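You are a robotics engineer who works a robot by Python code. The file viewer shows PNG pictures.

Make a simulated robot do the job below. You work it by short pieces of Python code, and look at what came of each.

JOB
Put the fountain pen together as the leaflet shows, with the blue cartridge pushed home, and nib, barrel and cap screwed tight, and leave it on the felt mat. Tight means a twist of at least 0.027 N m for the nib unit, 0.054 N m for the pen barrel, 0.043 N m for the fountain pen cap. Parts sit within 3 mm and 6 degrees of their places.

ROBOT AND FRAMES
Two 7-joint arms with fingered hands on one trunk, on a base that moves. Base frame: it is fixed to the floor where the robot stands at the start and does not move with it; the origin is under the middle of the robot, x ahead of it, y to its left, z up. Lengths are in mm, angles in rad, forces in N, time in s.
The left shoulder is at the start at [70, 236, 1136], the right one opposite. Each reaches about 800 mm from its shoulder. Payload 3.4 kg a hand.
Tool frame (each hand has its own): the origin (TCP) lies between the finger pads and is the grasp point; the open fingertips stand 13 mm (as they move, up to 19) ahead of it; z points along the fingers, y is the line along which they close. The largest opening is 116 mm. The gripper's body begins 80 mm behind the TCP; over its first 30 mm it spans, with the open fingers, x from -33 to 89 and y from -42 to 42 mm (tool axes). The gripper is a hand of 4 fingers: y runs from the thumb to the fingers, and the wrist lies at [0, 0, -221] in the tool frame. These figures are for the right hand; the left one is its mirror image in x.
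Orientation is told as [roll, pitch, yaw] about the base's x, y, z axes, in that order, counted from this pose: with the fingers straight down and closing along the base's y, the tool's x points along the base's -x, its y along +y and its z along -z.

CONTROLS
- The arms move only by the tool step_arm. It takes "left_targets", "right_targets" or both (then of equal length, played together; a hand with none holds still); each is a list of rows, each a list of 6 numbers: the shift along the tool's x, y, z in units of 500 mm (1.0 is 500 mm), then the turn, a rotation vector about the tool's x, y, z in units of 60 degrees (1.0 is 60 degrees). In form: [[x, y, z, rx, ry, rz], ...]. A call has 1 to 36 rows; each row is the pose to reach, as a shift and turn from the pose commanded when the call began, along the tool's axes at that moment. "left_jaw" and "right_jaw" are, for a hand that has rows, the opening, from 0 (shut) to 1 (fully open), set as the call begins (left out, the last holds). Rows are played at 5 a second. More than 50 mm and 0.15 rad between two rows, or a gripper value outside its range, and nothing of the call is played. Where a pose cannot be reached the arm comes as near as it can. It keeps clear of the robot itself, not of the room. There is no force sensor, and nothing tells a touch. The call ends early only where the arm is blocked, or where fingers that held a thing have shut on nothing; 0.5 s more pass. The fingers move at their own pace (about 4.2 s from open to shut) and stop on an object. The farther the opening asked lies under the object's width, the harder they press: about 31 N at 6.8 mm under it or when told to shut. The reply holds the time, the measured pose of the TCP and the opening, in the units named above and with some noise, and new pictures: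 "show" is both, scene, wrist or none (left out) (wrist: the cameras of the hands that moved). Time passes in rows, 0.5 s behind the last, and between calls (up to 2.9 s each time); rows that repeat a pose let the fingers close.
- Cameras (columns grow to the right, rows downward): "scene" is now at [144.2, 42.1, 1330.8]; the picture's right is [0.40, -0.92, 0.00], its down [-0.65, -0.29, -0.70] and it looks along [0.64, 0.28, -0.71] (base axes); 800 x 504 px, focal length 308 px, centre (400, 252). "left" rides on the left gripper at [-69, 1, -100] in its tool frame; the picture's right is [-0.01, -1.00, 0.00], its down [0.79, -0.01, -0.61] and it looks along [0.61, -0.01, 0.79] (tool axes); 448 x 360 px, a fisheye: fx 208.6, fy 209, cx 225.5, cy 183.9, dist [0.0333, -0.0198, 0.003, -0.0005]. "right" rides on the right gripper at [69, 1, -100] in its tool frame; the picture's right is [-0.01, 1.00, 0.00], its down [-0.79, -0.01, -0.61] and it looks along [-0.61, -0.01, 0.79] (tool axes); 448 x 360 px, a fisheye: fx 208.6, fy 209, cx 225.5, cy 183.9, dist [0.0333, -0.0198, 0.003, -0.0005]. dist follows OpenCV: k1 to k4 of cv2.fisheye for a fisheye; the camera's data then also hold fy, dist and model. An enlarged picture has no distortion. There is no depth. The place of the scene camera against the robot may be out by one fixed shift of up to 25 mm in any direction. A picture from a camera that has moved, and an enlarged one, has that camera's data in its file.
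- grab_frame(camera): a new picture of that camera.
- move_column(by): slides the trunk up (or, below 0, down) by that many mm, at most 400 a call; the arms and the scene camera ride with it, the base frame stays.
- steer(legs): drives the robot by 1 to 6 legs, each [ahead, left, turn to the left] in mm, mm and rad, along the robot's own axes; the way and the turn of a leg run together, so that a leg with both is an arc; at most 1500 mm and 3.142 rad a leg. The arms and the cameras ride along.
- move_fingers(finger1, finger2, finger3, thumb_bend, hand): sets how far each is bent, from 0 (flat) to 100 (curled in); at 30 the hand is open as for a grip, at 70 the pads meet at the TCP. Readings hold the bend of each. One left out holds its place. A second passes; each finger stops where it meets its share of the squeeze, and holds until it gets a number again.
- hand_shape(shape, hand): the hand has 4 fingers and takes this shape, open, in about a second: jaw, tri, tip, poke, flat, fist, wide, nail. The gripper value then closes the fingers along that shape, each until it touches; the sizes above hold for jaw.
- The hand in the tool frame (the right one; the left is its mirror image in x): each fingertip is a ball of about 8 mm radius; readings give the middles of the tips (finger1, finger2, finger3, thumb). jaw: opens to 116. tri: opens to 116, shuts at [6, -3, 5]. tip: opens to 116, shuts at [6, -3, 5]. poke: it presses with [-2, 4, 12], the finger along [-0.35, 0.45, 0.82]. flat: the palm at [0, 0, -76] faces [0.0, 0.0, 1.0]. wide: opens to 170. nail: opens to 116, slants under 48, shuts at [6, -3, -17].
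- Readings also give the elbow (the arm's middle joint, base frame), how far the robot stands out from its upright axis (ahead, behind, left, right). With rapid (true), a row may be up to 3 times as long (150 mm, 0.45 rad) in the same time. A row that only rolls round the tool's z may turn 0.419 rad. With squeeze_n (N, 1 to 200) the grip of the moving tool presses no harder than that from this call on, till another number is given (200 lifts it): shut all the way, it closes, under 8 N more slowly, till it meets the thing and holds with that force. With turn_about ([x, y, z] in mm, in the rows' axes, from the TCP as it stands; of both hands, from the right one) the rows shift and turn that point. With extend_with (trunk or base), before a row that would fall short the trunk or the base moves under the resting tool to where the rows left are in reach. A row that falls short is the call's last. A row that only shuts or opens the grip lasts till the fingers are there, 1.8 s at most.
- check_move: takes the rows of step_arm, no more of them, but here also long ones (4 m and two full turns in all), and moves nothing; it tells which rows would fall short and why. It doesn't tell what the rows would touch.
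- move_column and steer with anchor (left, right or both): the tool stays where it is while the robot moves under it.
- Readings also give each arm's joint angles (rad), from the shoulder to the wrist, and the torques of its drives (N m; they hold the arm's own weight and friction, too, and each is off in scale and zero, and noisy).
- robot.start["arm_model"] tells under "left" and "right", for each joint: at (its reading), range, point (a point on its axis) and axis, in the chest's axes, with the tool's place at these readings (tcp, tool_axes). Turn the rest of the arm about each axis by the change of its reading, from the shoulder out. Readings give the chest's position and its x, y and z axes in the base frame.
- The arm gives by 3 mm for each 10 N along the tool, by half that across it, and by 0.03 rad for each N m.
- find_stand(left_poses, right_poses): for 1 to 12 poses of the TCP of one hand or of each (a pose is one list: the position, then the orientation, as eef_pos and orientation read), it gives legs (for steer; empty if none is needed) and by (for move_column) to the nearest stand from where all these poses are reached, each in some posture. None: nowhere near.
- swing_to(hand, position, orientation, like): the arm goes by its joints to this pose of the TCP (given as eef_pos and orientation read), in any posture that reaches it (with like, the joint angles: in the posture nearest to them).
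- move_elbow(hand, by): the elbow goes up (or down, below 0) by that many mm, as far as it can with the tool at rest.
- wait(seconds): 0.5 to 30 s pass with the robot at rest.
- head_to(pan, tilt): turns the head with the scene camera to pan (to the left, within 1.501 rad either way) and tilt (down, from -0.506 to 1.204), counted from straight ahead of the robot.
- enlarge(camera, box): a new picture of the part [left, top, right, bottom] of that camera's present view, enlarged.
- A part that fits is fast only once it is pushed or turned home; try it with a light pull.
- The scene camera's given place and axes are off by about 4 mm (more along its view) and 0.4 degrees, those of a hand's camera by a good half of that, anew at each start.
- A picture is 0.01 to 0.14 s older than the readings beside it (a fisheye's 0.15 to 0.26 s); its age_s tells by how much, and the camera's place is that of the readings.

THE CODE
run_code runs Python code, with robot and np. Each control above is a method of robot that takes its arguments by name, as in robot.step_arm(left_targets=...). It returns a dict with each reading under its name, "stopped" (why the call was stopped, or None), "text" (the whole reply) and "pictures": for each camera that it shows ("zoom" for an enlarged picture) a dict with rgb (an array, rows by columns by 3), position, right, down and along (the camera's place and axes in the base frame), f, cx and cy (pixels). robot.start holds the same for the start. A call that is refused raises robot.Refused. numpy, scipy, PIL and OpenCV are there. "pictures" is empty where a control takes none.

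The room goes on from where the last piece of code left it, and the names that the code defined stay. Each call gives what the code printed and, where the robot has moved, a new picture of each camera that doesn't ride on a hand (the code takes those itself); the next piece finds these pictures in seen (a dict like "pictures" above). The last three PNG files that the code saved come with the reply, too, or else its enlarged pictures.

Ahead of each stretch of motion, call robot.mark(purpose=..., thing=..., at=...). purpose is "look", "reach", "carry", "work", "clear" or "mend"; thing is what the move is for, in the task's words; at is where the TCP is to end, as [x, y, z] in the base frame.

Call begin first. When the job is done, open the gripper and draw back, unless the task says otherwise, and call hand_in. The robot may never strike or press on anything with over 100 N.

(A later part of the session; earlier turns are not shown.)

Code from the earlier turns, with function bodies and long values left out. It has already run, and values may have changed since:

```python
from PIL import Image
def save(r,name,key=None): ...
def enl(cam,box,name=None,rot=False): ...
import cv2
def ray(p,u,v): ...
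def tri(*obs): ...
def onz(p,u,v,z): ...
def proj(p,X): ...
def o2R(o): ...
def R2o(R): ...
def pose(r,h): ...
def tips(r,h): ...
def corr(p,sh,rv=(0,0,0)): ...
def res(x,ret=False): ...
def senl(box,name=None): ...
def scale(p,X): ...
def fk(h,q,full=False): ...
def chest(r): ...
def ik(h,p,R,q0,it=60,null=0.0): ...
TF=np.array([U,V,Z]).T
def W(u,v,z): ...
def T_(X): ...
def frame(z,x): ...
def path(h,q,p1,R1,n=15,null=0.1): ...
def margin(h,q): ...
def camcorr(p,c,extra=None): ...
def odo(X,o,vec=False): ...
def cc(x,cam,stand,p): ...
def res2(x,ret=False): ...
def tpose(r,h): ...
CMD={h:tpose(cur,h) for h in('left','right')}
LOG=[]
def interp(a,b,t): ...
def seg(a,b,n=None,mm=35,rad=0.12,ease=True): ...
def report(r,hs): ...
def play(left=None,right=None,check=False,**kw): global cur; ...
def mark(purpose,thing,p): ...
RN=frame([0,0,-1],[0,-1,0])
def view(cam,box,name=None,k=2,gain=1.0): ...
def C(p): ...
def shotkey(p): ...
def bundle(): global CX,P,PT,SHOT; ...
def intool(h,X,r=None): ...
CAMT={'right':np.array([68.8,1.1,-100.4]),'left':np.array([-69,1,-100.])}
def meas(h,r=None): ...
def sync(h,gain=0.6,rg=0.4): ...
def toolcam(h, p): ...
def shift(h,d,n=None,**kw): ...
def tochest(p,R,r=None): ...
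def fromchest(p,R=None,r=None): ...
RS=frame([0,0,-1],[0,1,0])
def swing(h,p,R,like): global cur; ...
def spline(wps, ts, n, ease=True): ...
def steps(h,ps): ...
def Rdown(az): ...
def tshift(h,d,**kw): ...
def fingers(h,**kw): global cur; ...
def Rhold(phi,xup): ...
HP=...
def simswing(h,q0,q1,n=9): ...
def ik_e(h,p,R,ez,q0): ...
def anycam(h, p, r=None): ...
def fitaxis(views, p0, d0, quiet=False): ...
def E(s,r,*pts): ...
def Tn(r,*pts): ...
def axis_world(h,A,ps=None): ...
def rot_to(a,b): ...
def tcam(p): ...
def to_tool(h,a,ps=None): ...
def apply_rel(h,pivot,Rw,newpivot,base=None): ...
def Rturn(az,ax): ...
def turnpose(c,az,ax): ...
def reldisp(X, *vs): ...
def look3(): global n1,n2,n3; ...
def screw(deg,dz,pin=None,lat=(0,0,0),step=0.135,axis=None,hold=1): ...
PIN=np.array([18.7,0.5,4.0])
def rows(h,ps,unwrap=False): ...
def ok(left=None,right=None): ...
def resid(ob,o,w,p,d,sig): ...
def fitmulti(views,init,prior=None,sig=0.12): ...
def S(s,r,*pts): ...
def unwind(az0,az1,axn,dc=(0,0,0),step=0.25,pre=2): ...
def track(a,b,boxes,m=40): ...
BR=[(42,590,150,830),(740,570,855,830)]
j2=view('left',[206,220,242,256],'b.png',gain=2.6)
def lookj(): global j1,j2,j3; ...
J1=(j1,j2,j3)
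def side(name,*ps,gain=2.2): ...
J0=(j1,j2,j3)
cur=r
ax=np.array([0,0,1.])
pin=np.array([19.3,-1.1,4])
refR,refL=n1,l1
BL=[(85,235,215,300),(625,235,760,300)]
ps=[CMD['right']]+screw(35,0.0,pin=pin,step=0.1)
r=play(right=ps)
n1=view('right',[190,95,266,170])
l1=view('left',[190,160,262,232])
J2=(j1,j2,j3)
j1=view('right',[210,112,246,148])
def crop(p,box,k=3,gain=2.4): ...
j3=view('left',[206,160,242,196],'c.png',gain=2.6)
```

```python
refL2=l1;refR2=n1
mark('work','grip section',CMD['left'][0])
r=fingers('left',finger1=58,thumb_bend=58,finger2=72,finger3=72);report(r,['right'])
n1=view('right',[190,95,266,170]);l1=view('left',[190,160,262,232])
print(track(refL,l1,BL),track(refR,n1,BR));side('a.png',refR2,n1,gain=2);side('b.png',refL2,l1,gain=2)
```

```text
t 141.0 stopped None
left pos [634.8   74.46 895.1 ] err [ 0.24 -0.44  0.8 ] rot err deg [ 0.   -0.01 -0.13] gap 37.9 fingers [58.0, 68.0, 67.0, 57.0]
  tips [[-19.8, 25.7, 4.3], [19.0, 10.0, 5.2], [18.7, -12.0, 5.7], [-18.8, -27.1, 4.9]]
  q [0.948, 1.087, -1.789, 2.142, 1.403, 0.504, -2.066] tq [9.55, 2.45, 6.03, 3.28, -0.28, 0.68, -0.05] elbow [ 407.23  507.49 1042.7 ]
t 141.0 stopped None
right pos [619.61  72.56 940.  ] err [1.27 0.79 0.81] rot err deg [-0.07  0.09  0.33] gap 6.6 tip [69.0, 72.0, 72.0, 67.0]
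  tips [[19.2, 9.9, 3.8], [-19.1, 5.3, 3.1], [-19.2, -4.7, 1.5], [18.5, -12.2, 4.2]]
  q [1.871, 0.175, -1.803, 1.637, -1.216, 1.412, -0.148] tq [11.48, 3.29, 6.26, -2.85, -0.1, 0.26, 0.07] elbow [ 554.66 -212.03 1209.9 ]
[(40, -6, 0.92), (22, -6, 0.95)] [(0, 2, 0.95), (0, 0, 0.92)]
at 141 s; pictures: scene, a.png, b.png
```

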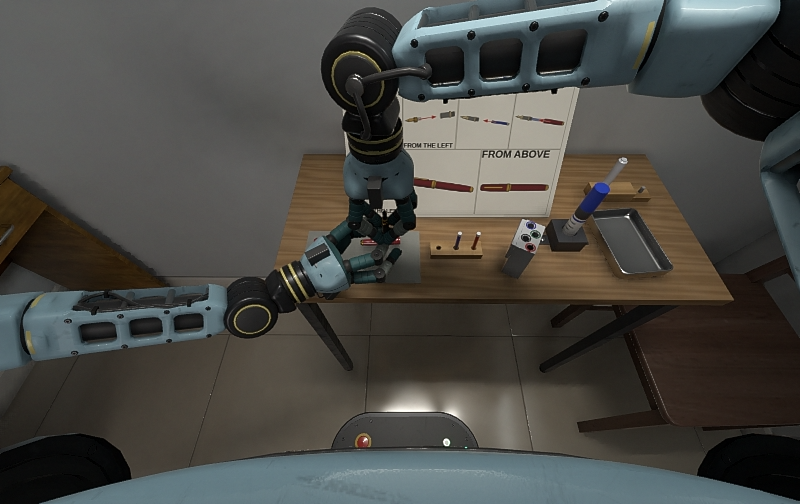

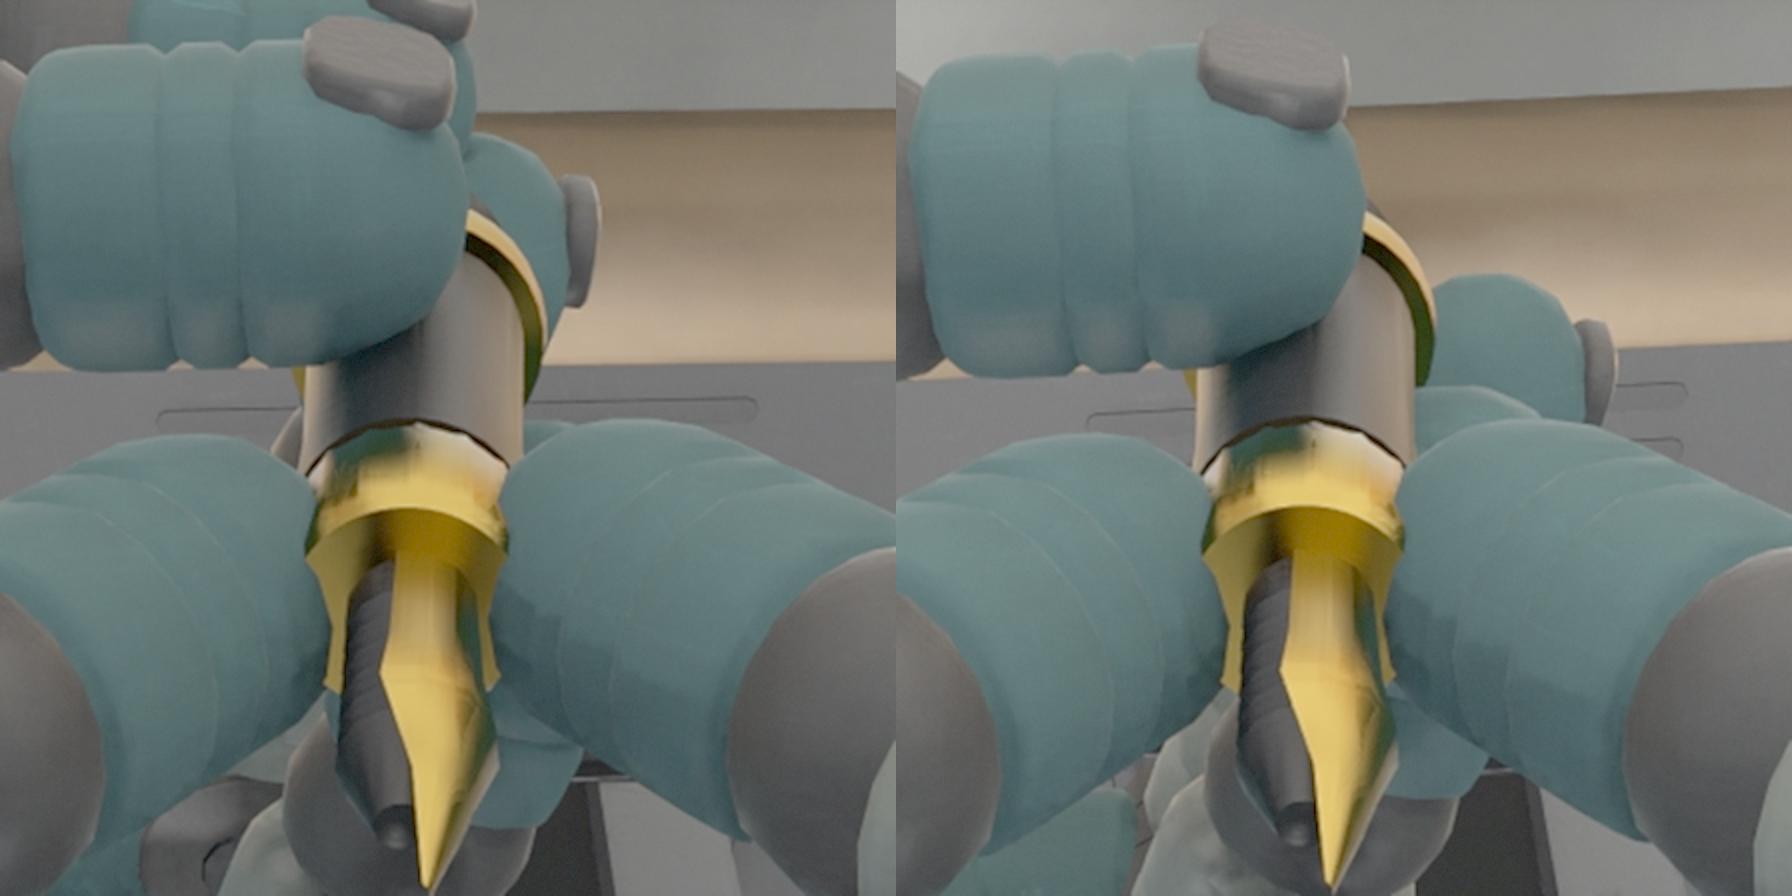

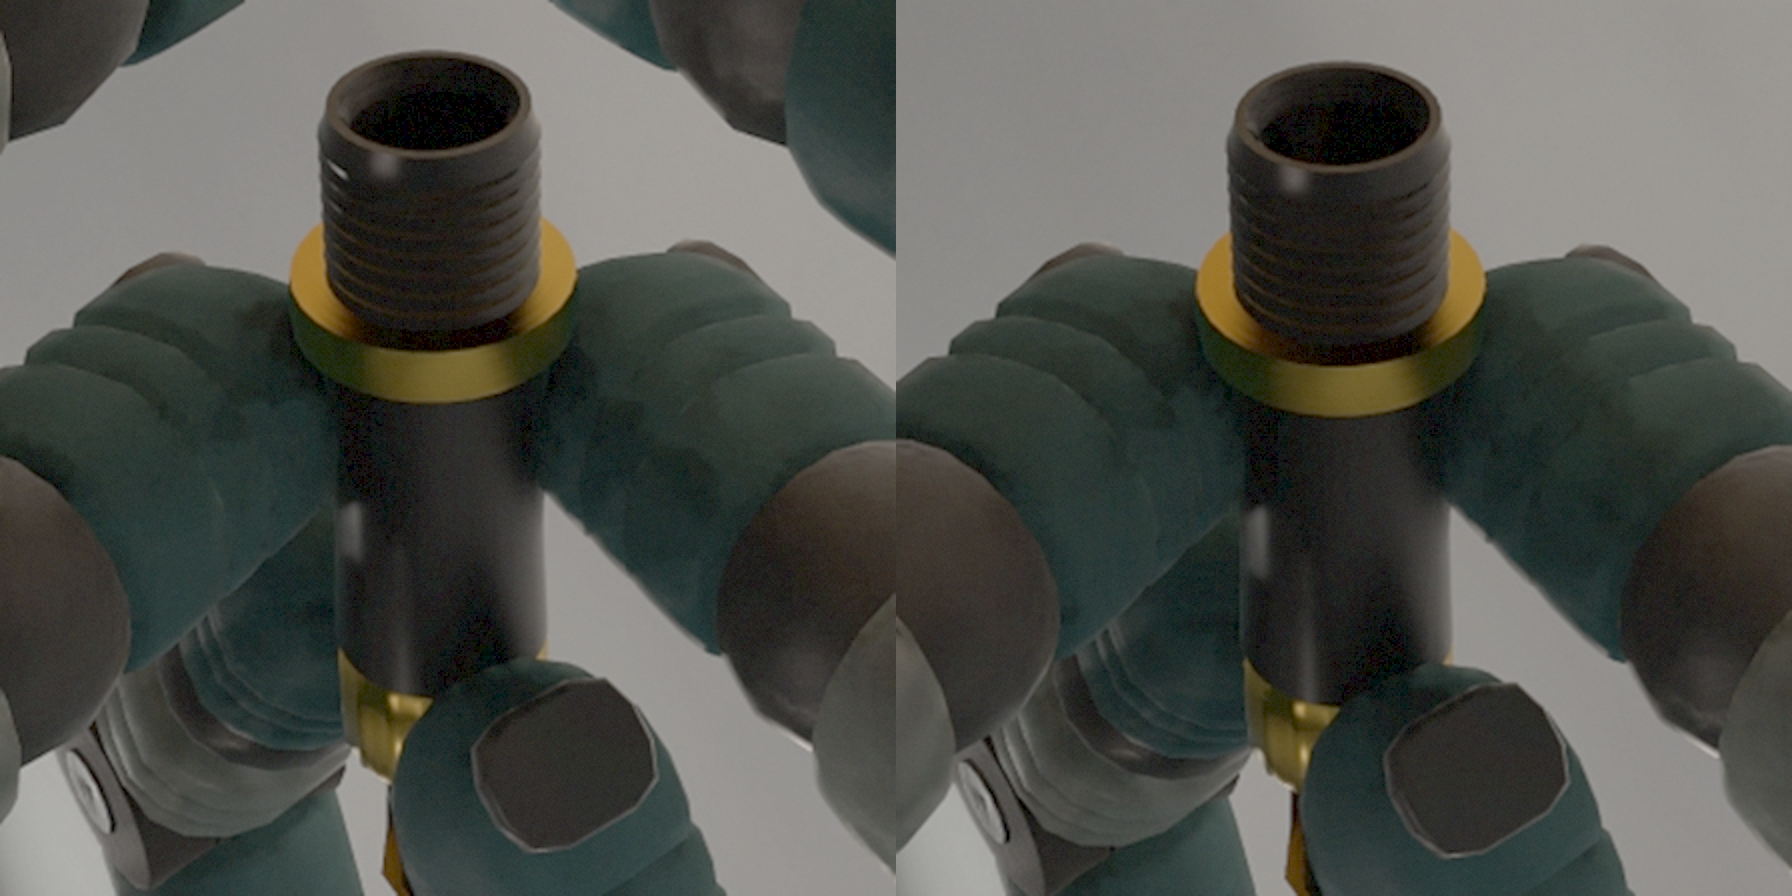

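```python
refR,refL=n1,l1;BL=[(125,228,255,295),(645,228,780,295)]
ps=screw(30,0.0,pin=pin,step=0.1,lat=(-0.3,-0.8,0),hold=0);mark('work','nib unit',ps[-1][0])
r=play(right=ps);report(r,['left'])
n1=view('right',[190,95,266,170]);l1=view('left',[190,160,262,232])
print(track(refL,l1,BL),track(refR,n1,BR));side('a.png',refR,n1,gain=2);side('b.png',refL,l1,gain=2)
```

```text
t 142.6 stopped None
right pos [620.19  81.04 939.  ] err [-0.25  0.54 -0.19] rot err deg [0.03 0.09 0.29] gap 6.6 tip [69.0, 72.0, 72.0, 67.0]
  tips [[19.2, 9.9, 3.8], [-19.1, 5.3, 3.1], [-19.2, -4.7, 1.5], [18.5, -12.2, 4.2]]
  q [1.895, 0.169, -1.833, 1.632, -1.182, 1.351, 0.358] tq [11.62, 2.33, 5.38, -2.49, 0.23, 0.36, 0.12] elbow [ 554.79 -213.7  1215.  ]
t 142.6 stopped None
left pos [634.74  75.09 895.1 ] err [0.18 0.19 0.8 ] rot err deg [ 0.05 -0.   -0.08] gap 39.0 fingers [57.0, 68.0, 67.0, 57.0]
  tips [[-18.6, 27.5, 3.6], [19.0, 10.9, 5.2], [18.7, -12.0, 5.7], [-18.8, -27.1, 4.9]]
  q [0.949, 1.087, -1.791, 2.142, 1.401, 0.504, -2.066] tq [9.57, 3.01, 7.04, 3.05, -0.23, 1.03, 0.02] elbow [ 407.23  507.49 1042.7 ]
[(-7, -3, 0.91), (-1, 1, 0.95)] [(-1, -9, 0.91), (1, -1, 0.94)]
at 143 s; pictures: scene, a.png, b.png
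```

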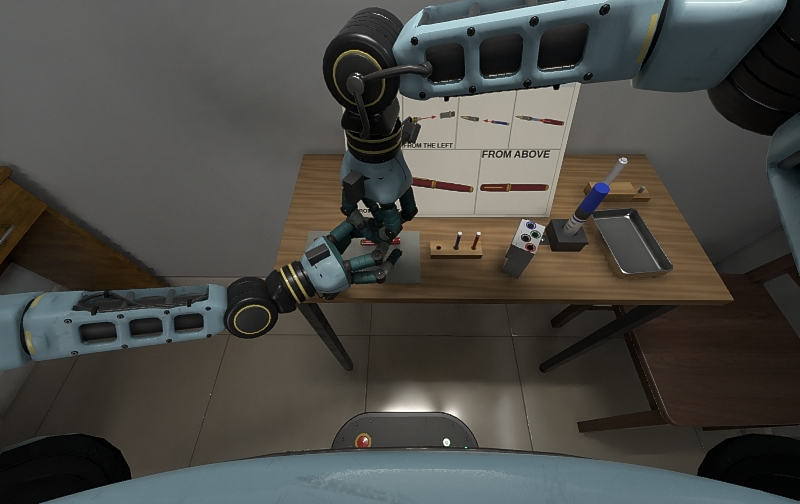

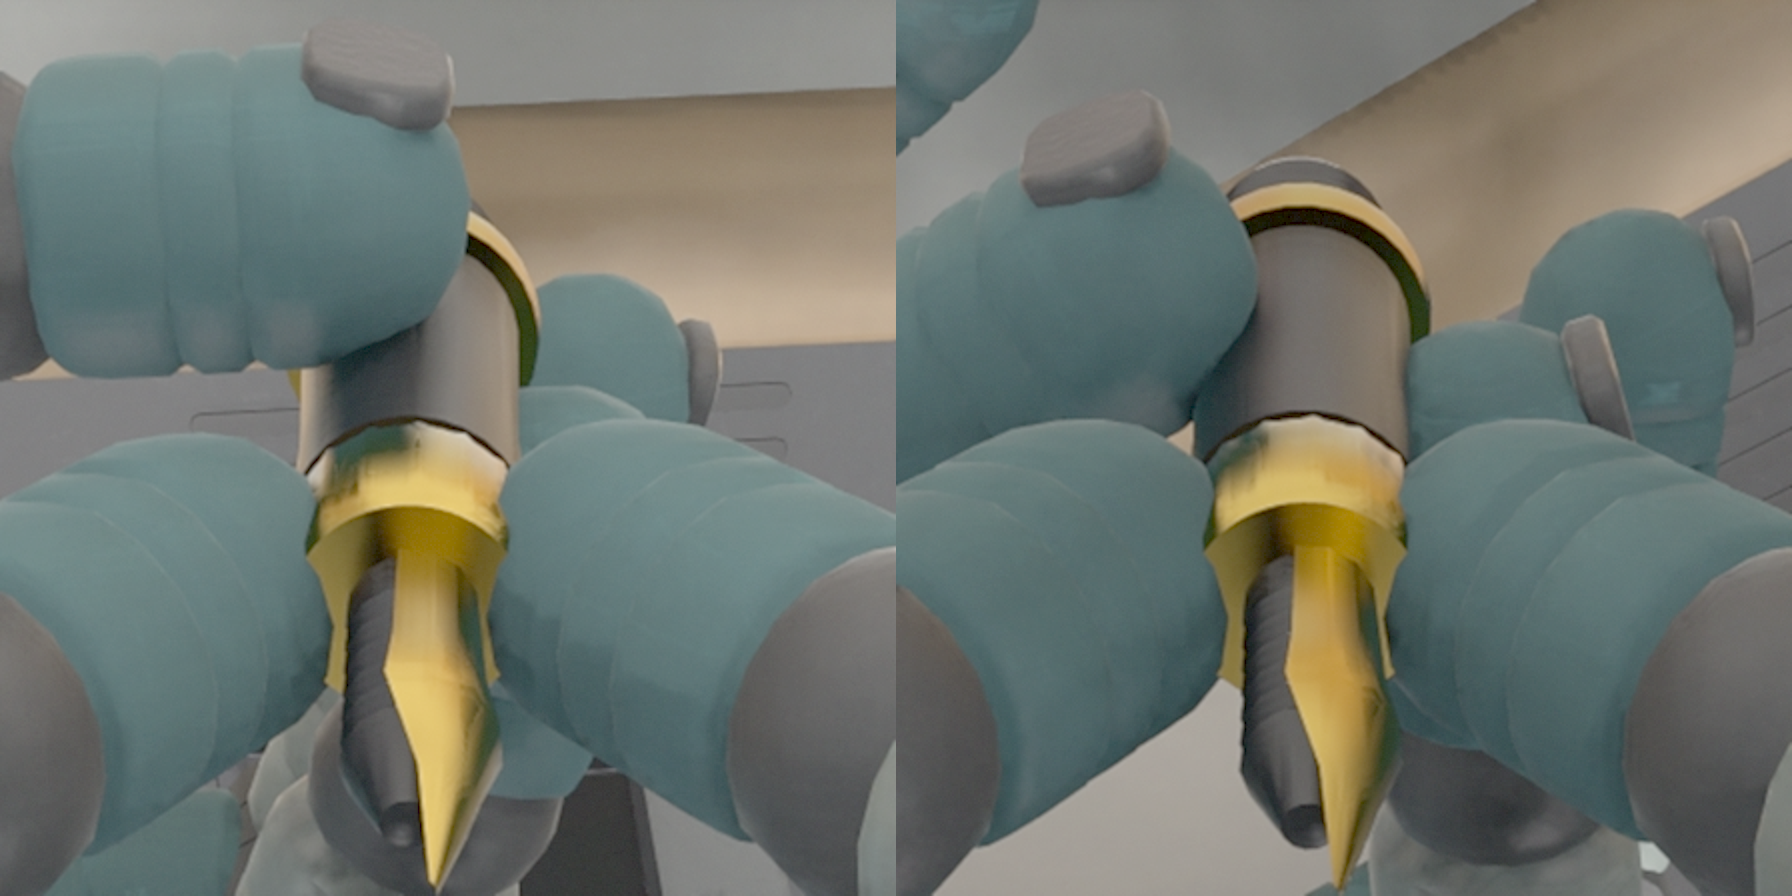

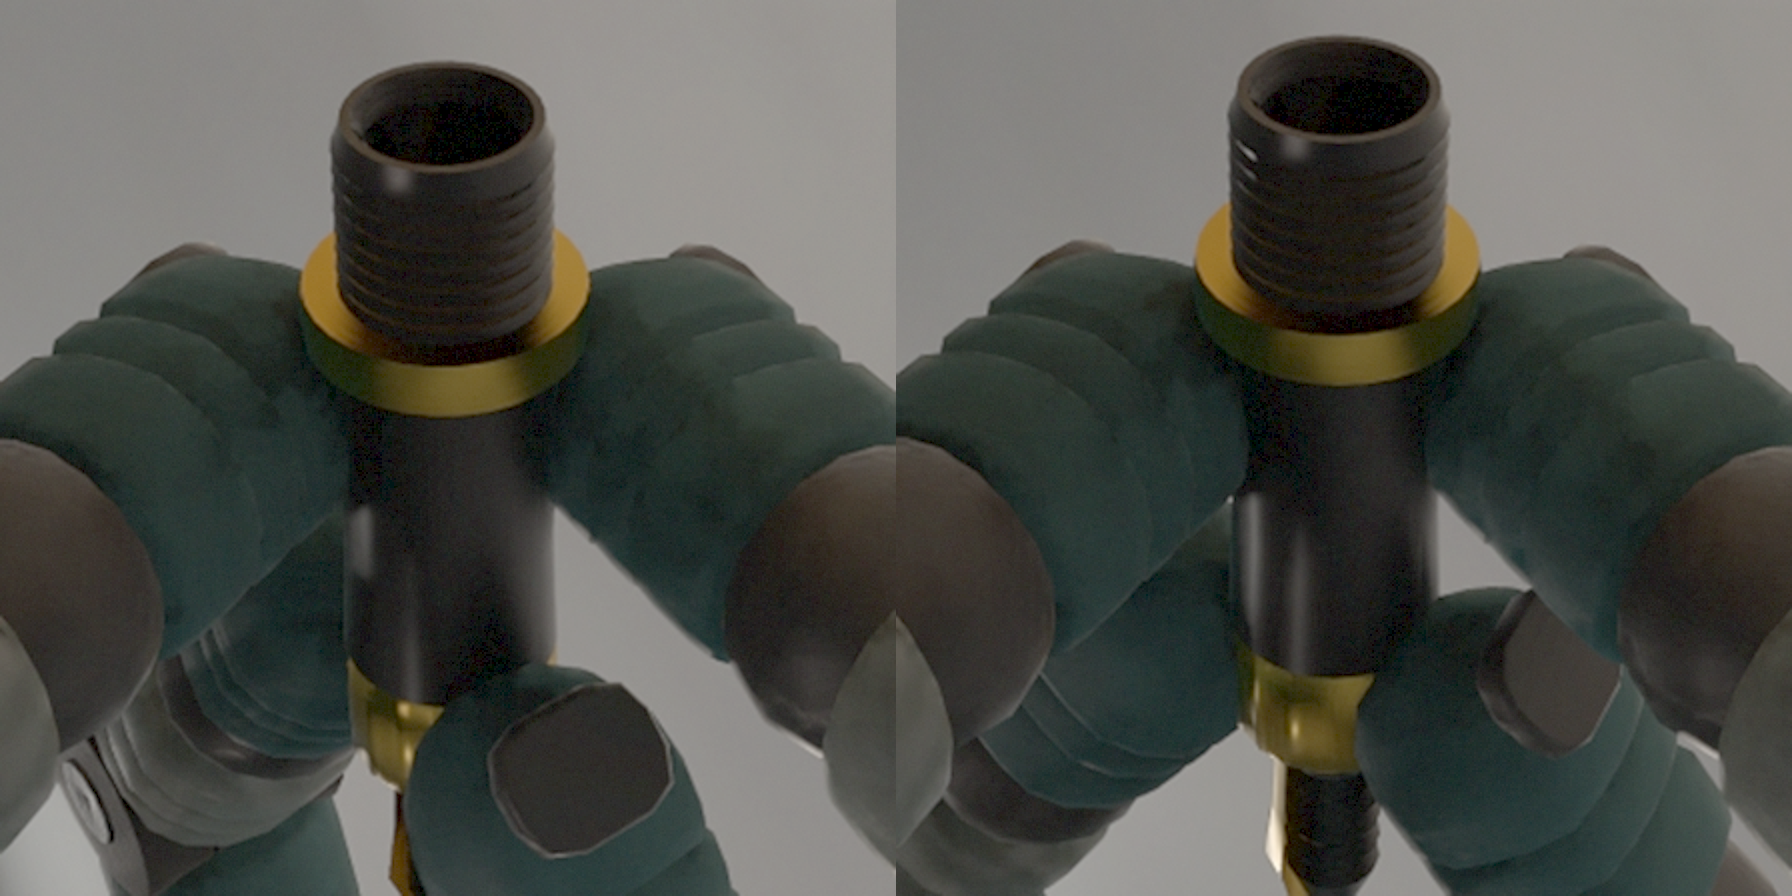

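```python
def jac(h,r,pt):
    p,R,pts,axs=fk(h,r[h+'_joint angles'],True);cp,cR=chest(r);M=TF.T@cR
    return np.cross(axs,p+R@pt-pts)@M.T
def force(h,r,base,pt=np.array([19.,0,4])):
    J=jac(h,r,pt);sg=np.array([.45,.4,.35,.35,.07,.07,.05]);d=np.array(r[h+'_joint torques'])-np.array(base)
    return -np.linalg.lstsq(J/sg[:,None],d/sg,rcond=None)[0]
baseL=np.mean([r_['left_joint torques'] for r_ in LOG if 134<r_['clock']<137],0);print(baseL,force('left',cur,baseL))
refR,refL=n1,l1
ps=shift('right',[-0.6,0.9,-5],n=3)
r=play(right=ps+ps[-1:]);report(r,['left']);print('force on left',force('left',r,baseL))
n1=view('right',[190,95,266,170]);l1=view('left',[190,160,262,232])
print(track(refL,l1,BL),track(refR,n1,BR));side('a.png',refR,n1,gain=2);side('b.png',refL,l1,gain=2)
```

```text
[ 8.9   2.32  6.09  3.4  -0.29  0.64 -0.07] [-0. -0. -0.]
t 144.0 stopped None
right pos [618.71  79.93 935.6 ] err [-1.13 -1.46  1.41] rot err deg [ 0.01 -0.17  0.23] gap 6.7 tip [69.0, 72.0, 72.0, 67.0]
  tips [[19.2, 9.9, 3.8], [-19.1, 5.3, 3.1], [-19.2, -4.7, 1.5], [18.5, -12.2, 4.2]]
  q [1.894, 0.168, -1.836, 1.637, -1.187, 1.346, 0.365] tq [9.29, 2.45, 4.18, -1.55, 0.21, 0.42, 0.13] elbow [ 554.8  -212.78 1216.3 ]
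t 144.0 stopped None
left pos [635.78  74.24 893.7 ] err [ 1.22 -0.66 -0.6 ] rot err deg [ 0.1   0.01 -0.08] gap 39.0 fingers [57.0, 68.0, 67.0, 57.0]
  tips [[-18.6, 27.5, 3.6], [19.0, 10.9, 5.2], [18.7, -12.0, 5.7], [-18.8, -27.1, 4.9]]
  q [0.948, 1.087, -1.791, 2.14, 1.4, 0.506, -2.066] tq [12.1, 2.69, 9.28, 4.27, -0.32, 1.69, -0.03] elbow [ 407.23  507.49 1042.7 ]
force on left [-0.  0. -0.]
[(-1, 0, 0.91), (-1, 0, 0.95)] [(1, 1, 0.97), (0, 0, 0.95)]
at 144 s; pictures: scene, a.png, b.png
```

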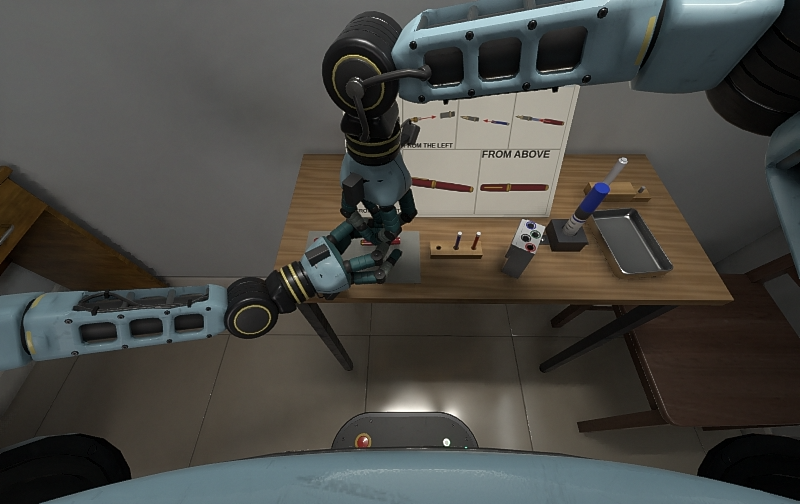

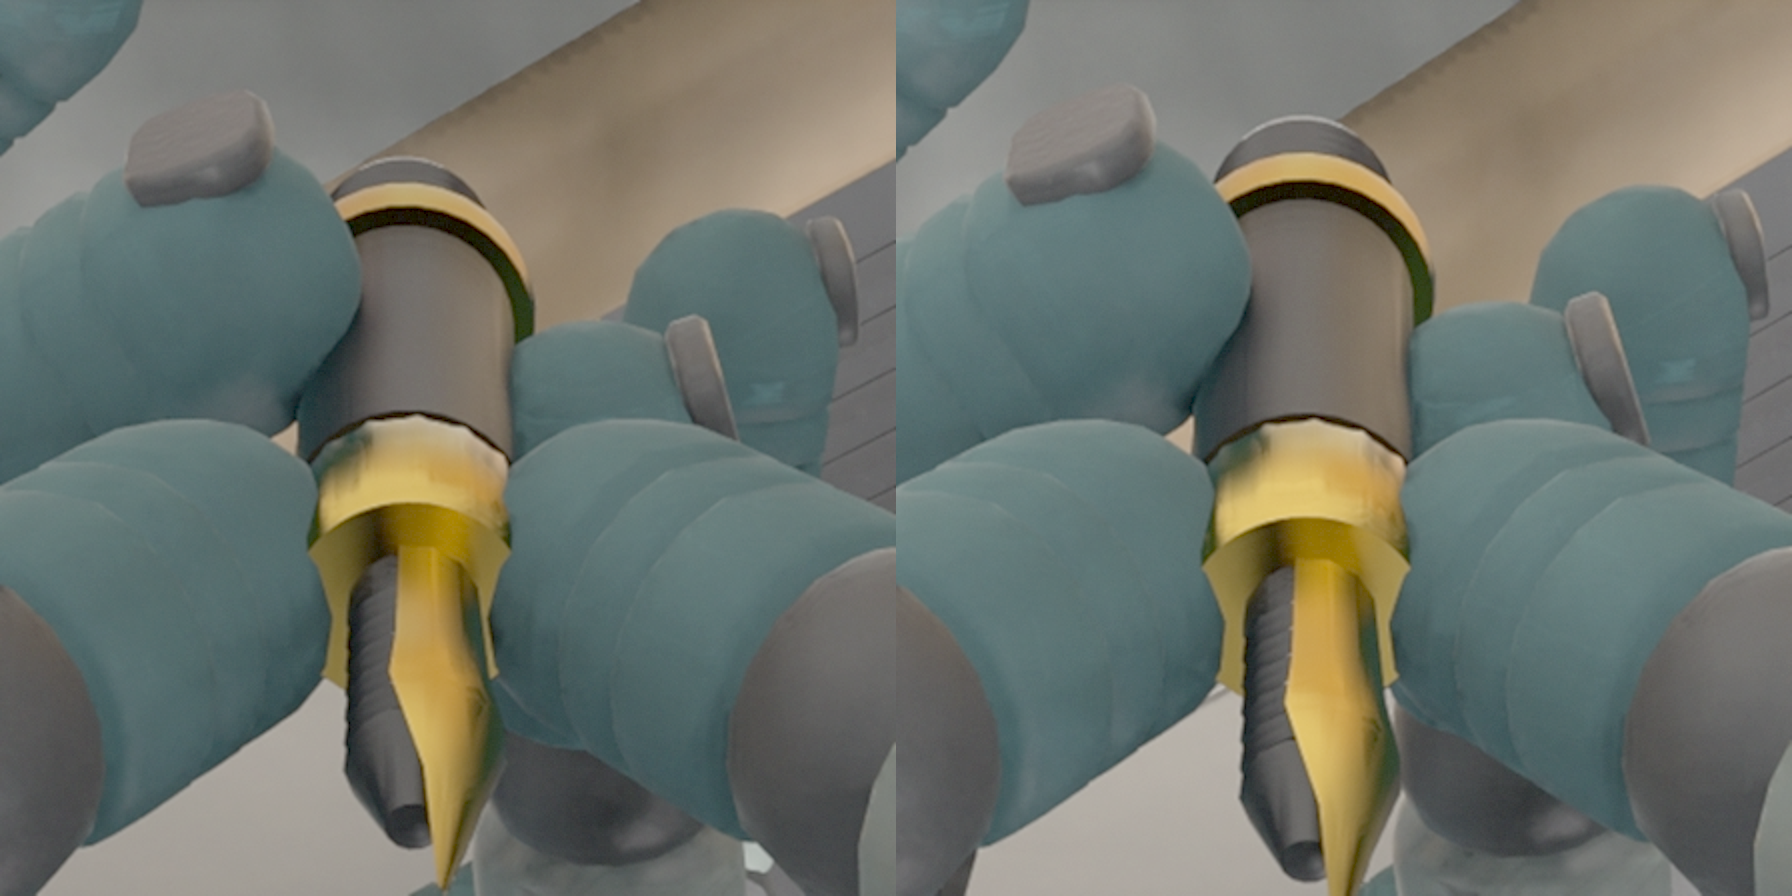

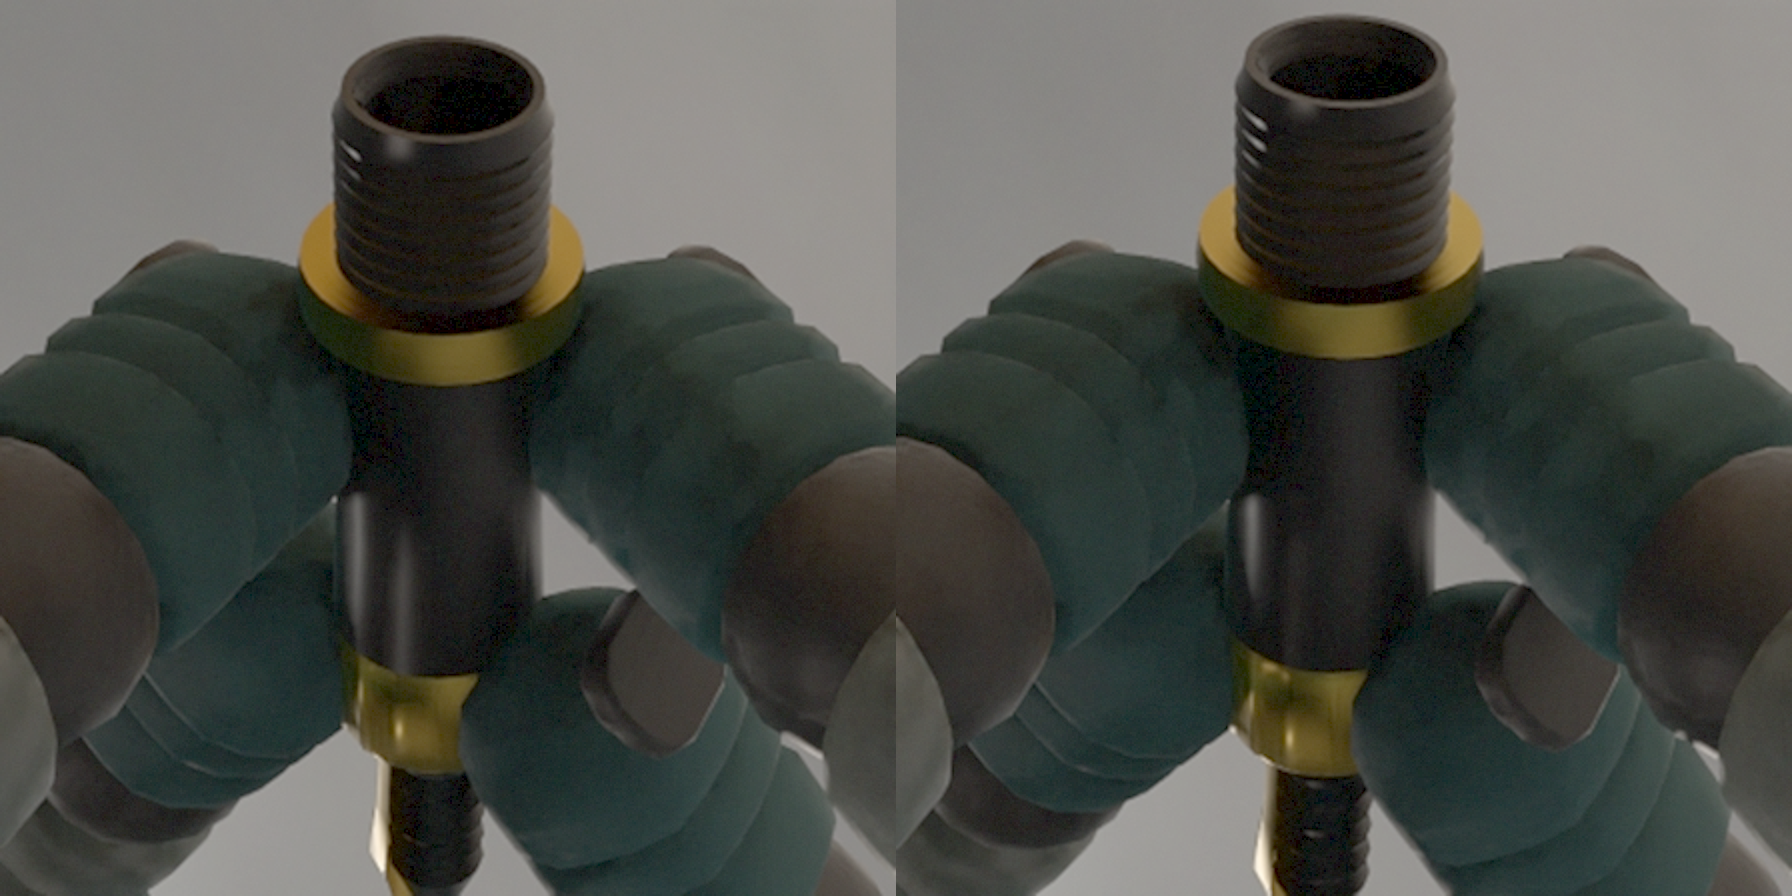

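```python
import inspect
print(RN,RS,PIN,ax,CAMT,HP)
look3()
```

```text
[[ 0. -1.  0.]
 [-1. -0.  0.]
 [ 0. -0. -1.]] [[ 0.  1.  0.]
 [ 1. -0.  0.]
 [ 0.  0. -1.]] [18.7  0.5  4. ] [0. 0. 1.] {'right': array([  68.8,    1.1, -100.4]), 'left': array([ -69.,    1., -100.])} {'left': array([[ -92.,    0.,  -85.],
       [ -92.,    0., -125.],
       [  19.,    0.,    0.],
       [ -19.,    0.,    0.],
       [  52.,    0., -120.],
       [  19.,   60.,  -45.],
       [  19.,  -60.,  -45.],
       [ -19.,   60.,  -45.],
       [ -19.,  -60.,  -45.]]), 'right': array([[  92.,    0.,  -85.],
       [  92.,    0., -125.],
       [ -19.,    0.,    0.],
       [  19.,    0.,    0.],
       [ -52.,    0., -120.],
       [ -19.,   60.,  -45.],
       [ -19.,  -60.,  -45.],
       [  19.,   60.,  -45.],
       [  19.,  -60.,  -45.]])}
at 144 s; pictures: a.png, b.png, c.png
```

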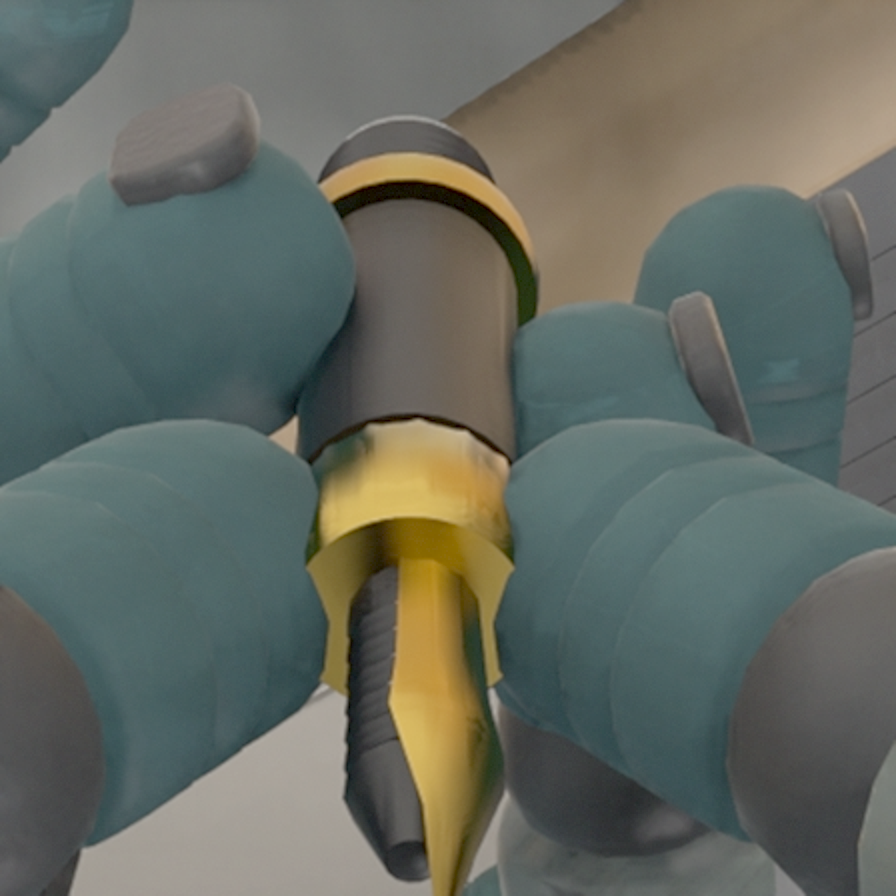

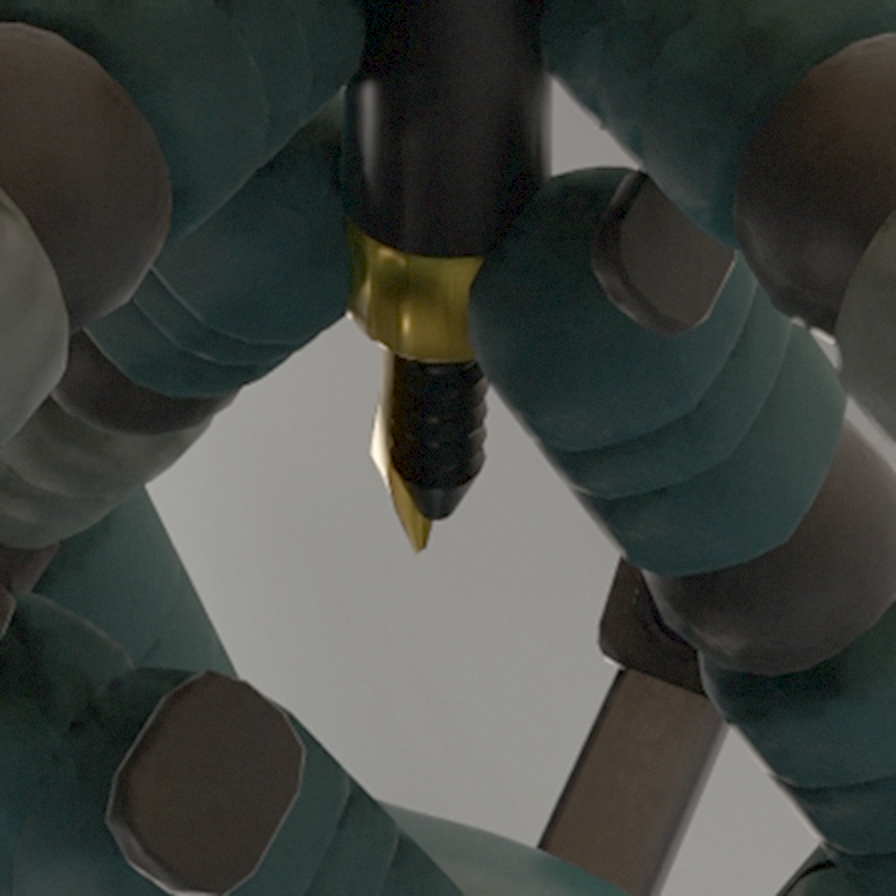

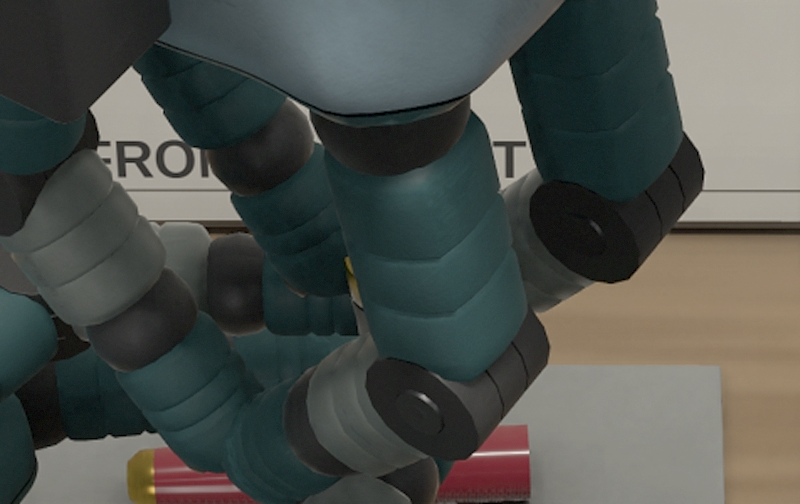

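```python
ps=shift('right',[0,0,4.5],n=1)
mark('work','nib unit',ps[-1][0])
play(right=ps+ps[-1:])
print(cur['left_joint torques'],baseL,cur['left_fingertips'])
m1=view('right',[190,85,266,160],'a.png',gain=1.8)
m2=view('left',[185,165,270,250],'b.png',gain=2.2)
```

```text
t 145.0 stopped None
right pos [617.96  80.72 939.  ] err [-1.87 -0.68  0.31] rot err deg [-0.03 -0.01  0.23] gap 6.6 tip [69.0, 72.0, 72.0, 67.0]
  tips [[19.2, 9.9, 3.8], [-19.1, 5.3, 3.1], [-19.2, -4.7, 1.5], [18.5, -12.2, 4.2]]
  q [1.895, 0.168, -1.831, 1.635, -1.182, 1.351, 0.363] tq [10.56, 2.72, 5.91, -2.2, 0.46, 0.4, 0.13] elbow [ 550.89 -211.9  1214.9 ]
[9.76, 3.23, 7.08, 2.56, -0.05, 0.95, 0.01] [ 8.9   2.32  6.09  3.4  -0.29  0.64 -0.07] [[-18.6, 27.5, 3.6], [19.0, 10.9, 5.2], [18.7, -12.0, 5.7], [-18.8, -27.1, 4.9]]
at 145 s; pictures: scene, a.png, b.png
```

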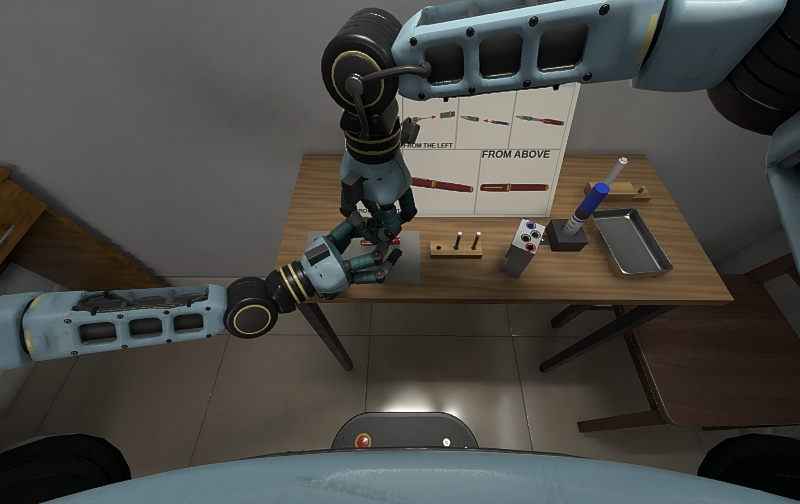

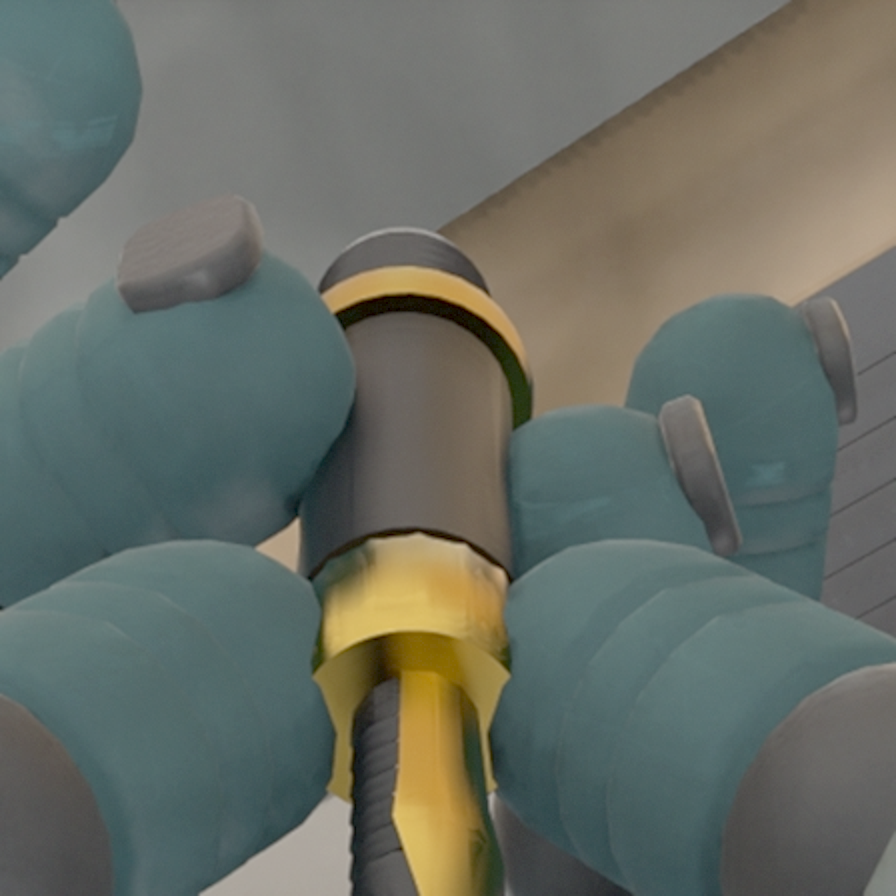

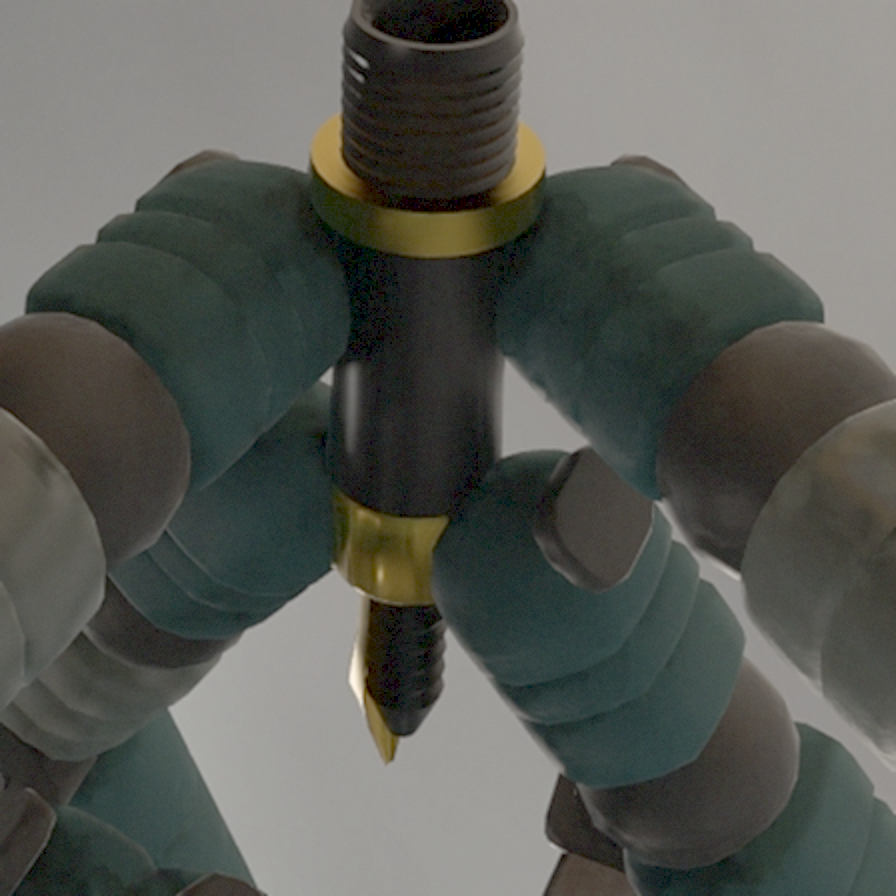

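```python
oL={'sec':E(25,7.5,(310,160),(428,211),(547,162),(360,200),(500,199))+E(22,7.5,(428,257),(370,247),(490,245))+E(0,6,(410,517),(345,499),(445,513))+E(-8,6,(405,604),(360,593))+Tn(5.9,(331,440),(503,420))+Tn(5.6,(342,90),(521,90))}
oR={'sec':E(22,7.5,(420,295),(480,315),(520,365),(365,305))+E(25,7.5,(412,265),(470,281),(350,278))+E(0,6,(415,533),(345,553),(480,556))+E(-8,6,(412,632),(350,652),(475,652))+Tn(5.9,(300,530),(511,500))}
A=fitmulti([(toolcam('left',m2),0.3,oL)],{'sec':([33,0,6],[-1,0,0])})
p,d=A['sec'];s=(19-p[0])/d[0];print('pinch s',s,p+s*d)
A2=fitmulti([(tcam(m2),0.5,oL),(tcam(m1),1.0,oR)],{'sec':([637,71.5,928],[0,0,-1])})
p,d=to_tool('left',A2['sec']);s=(19-p[0])/d[0];print(p,d,'pinch s',s,p+s*d)
c=tcam(m1);pl,Rl=tpose(cur,'left')
for t in cur['left_fingertips']: print(t,proj(c,pl+Rl@np.array(t)),8/scale(c,pl+Rl@np.array(t)))
print('axis pt',proj(c,A2['sec'][0]+s*A2['sec'][1]))
```

```text
cost 5.7 n 25 shifts [ 0. -0.  0.] worst [9 4 5] [2.86 1.54 1.37]
sec [32.95  0.26  3.91] [-0.995, -0.027, 0.096] sd ang [0.26 0.77]
pinch s 14.01844234022324 [19.   -0.12  5.26]
cost 16.9 n 43 shifts [-0.15  0.23  0.15  0.7  -1.47 -0.69] worst [28  9 20] [2.74 2.63 2.33]
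sec [637.33  70.13 929.11] [0.087, -0.075, -0.993] sd ang [0.33 0.25]
[34.21  0.63  4.57] [-0.99 -0.03  0.11] pinch s 15.303129920807642 [19.    0.18  6.22]
[-18.6, 27.5, 3.6] [733.65 408.94] 110.20585200101581
[19.0, 10.9, 5.2] [583.57 539.01] 139.44649420447917
[18.7, -12.0, 5.7] [213.78 368.99] 147.2570801604419
[-18.8, -27.1, 4.9] [16.87 58.12] 122.82212004525906
axis pt [421.39 450.48]
at 145 s; pictures: none, as the robot has not moved
```

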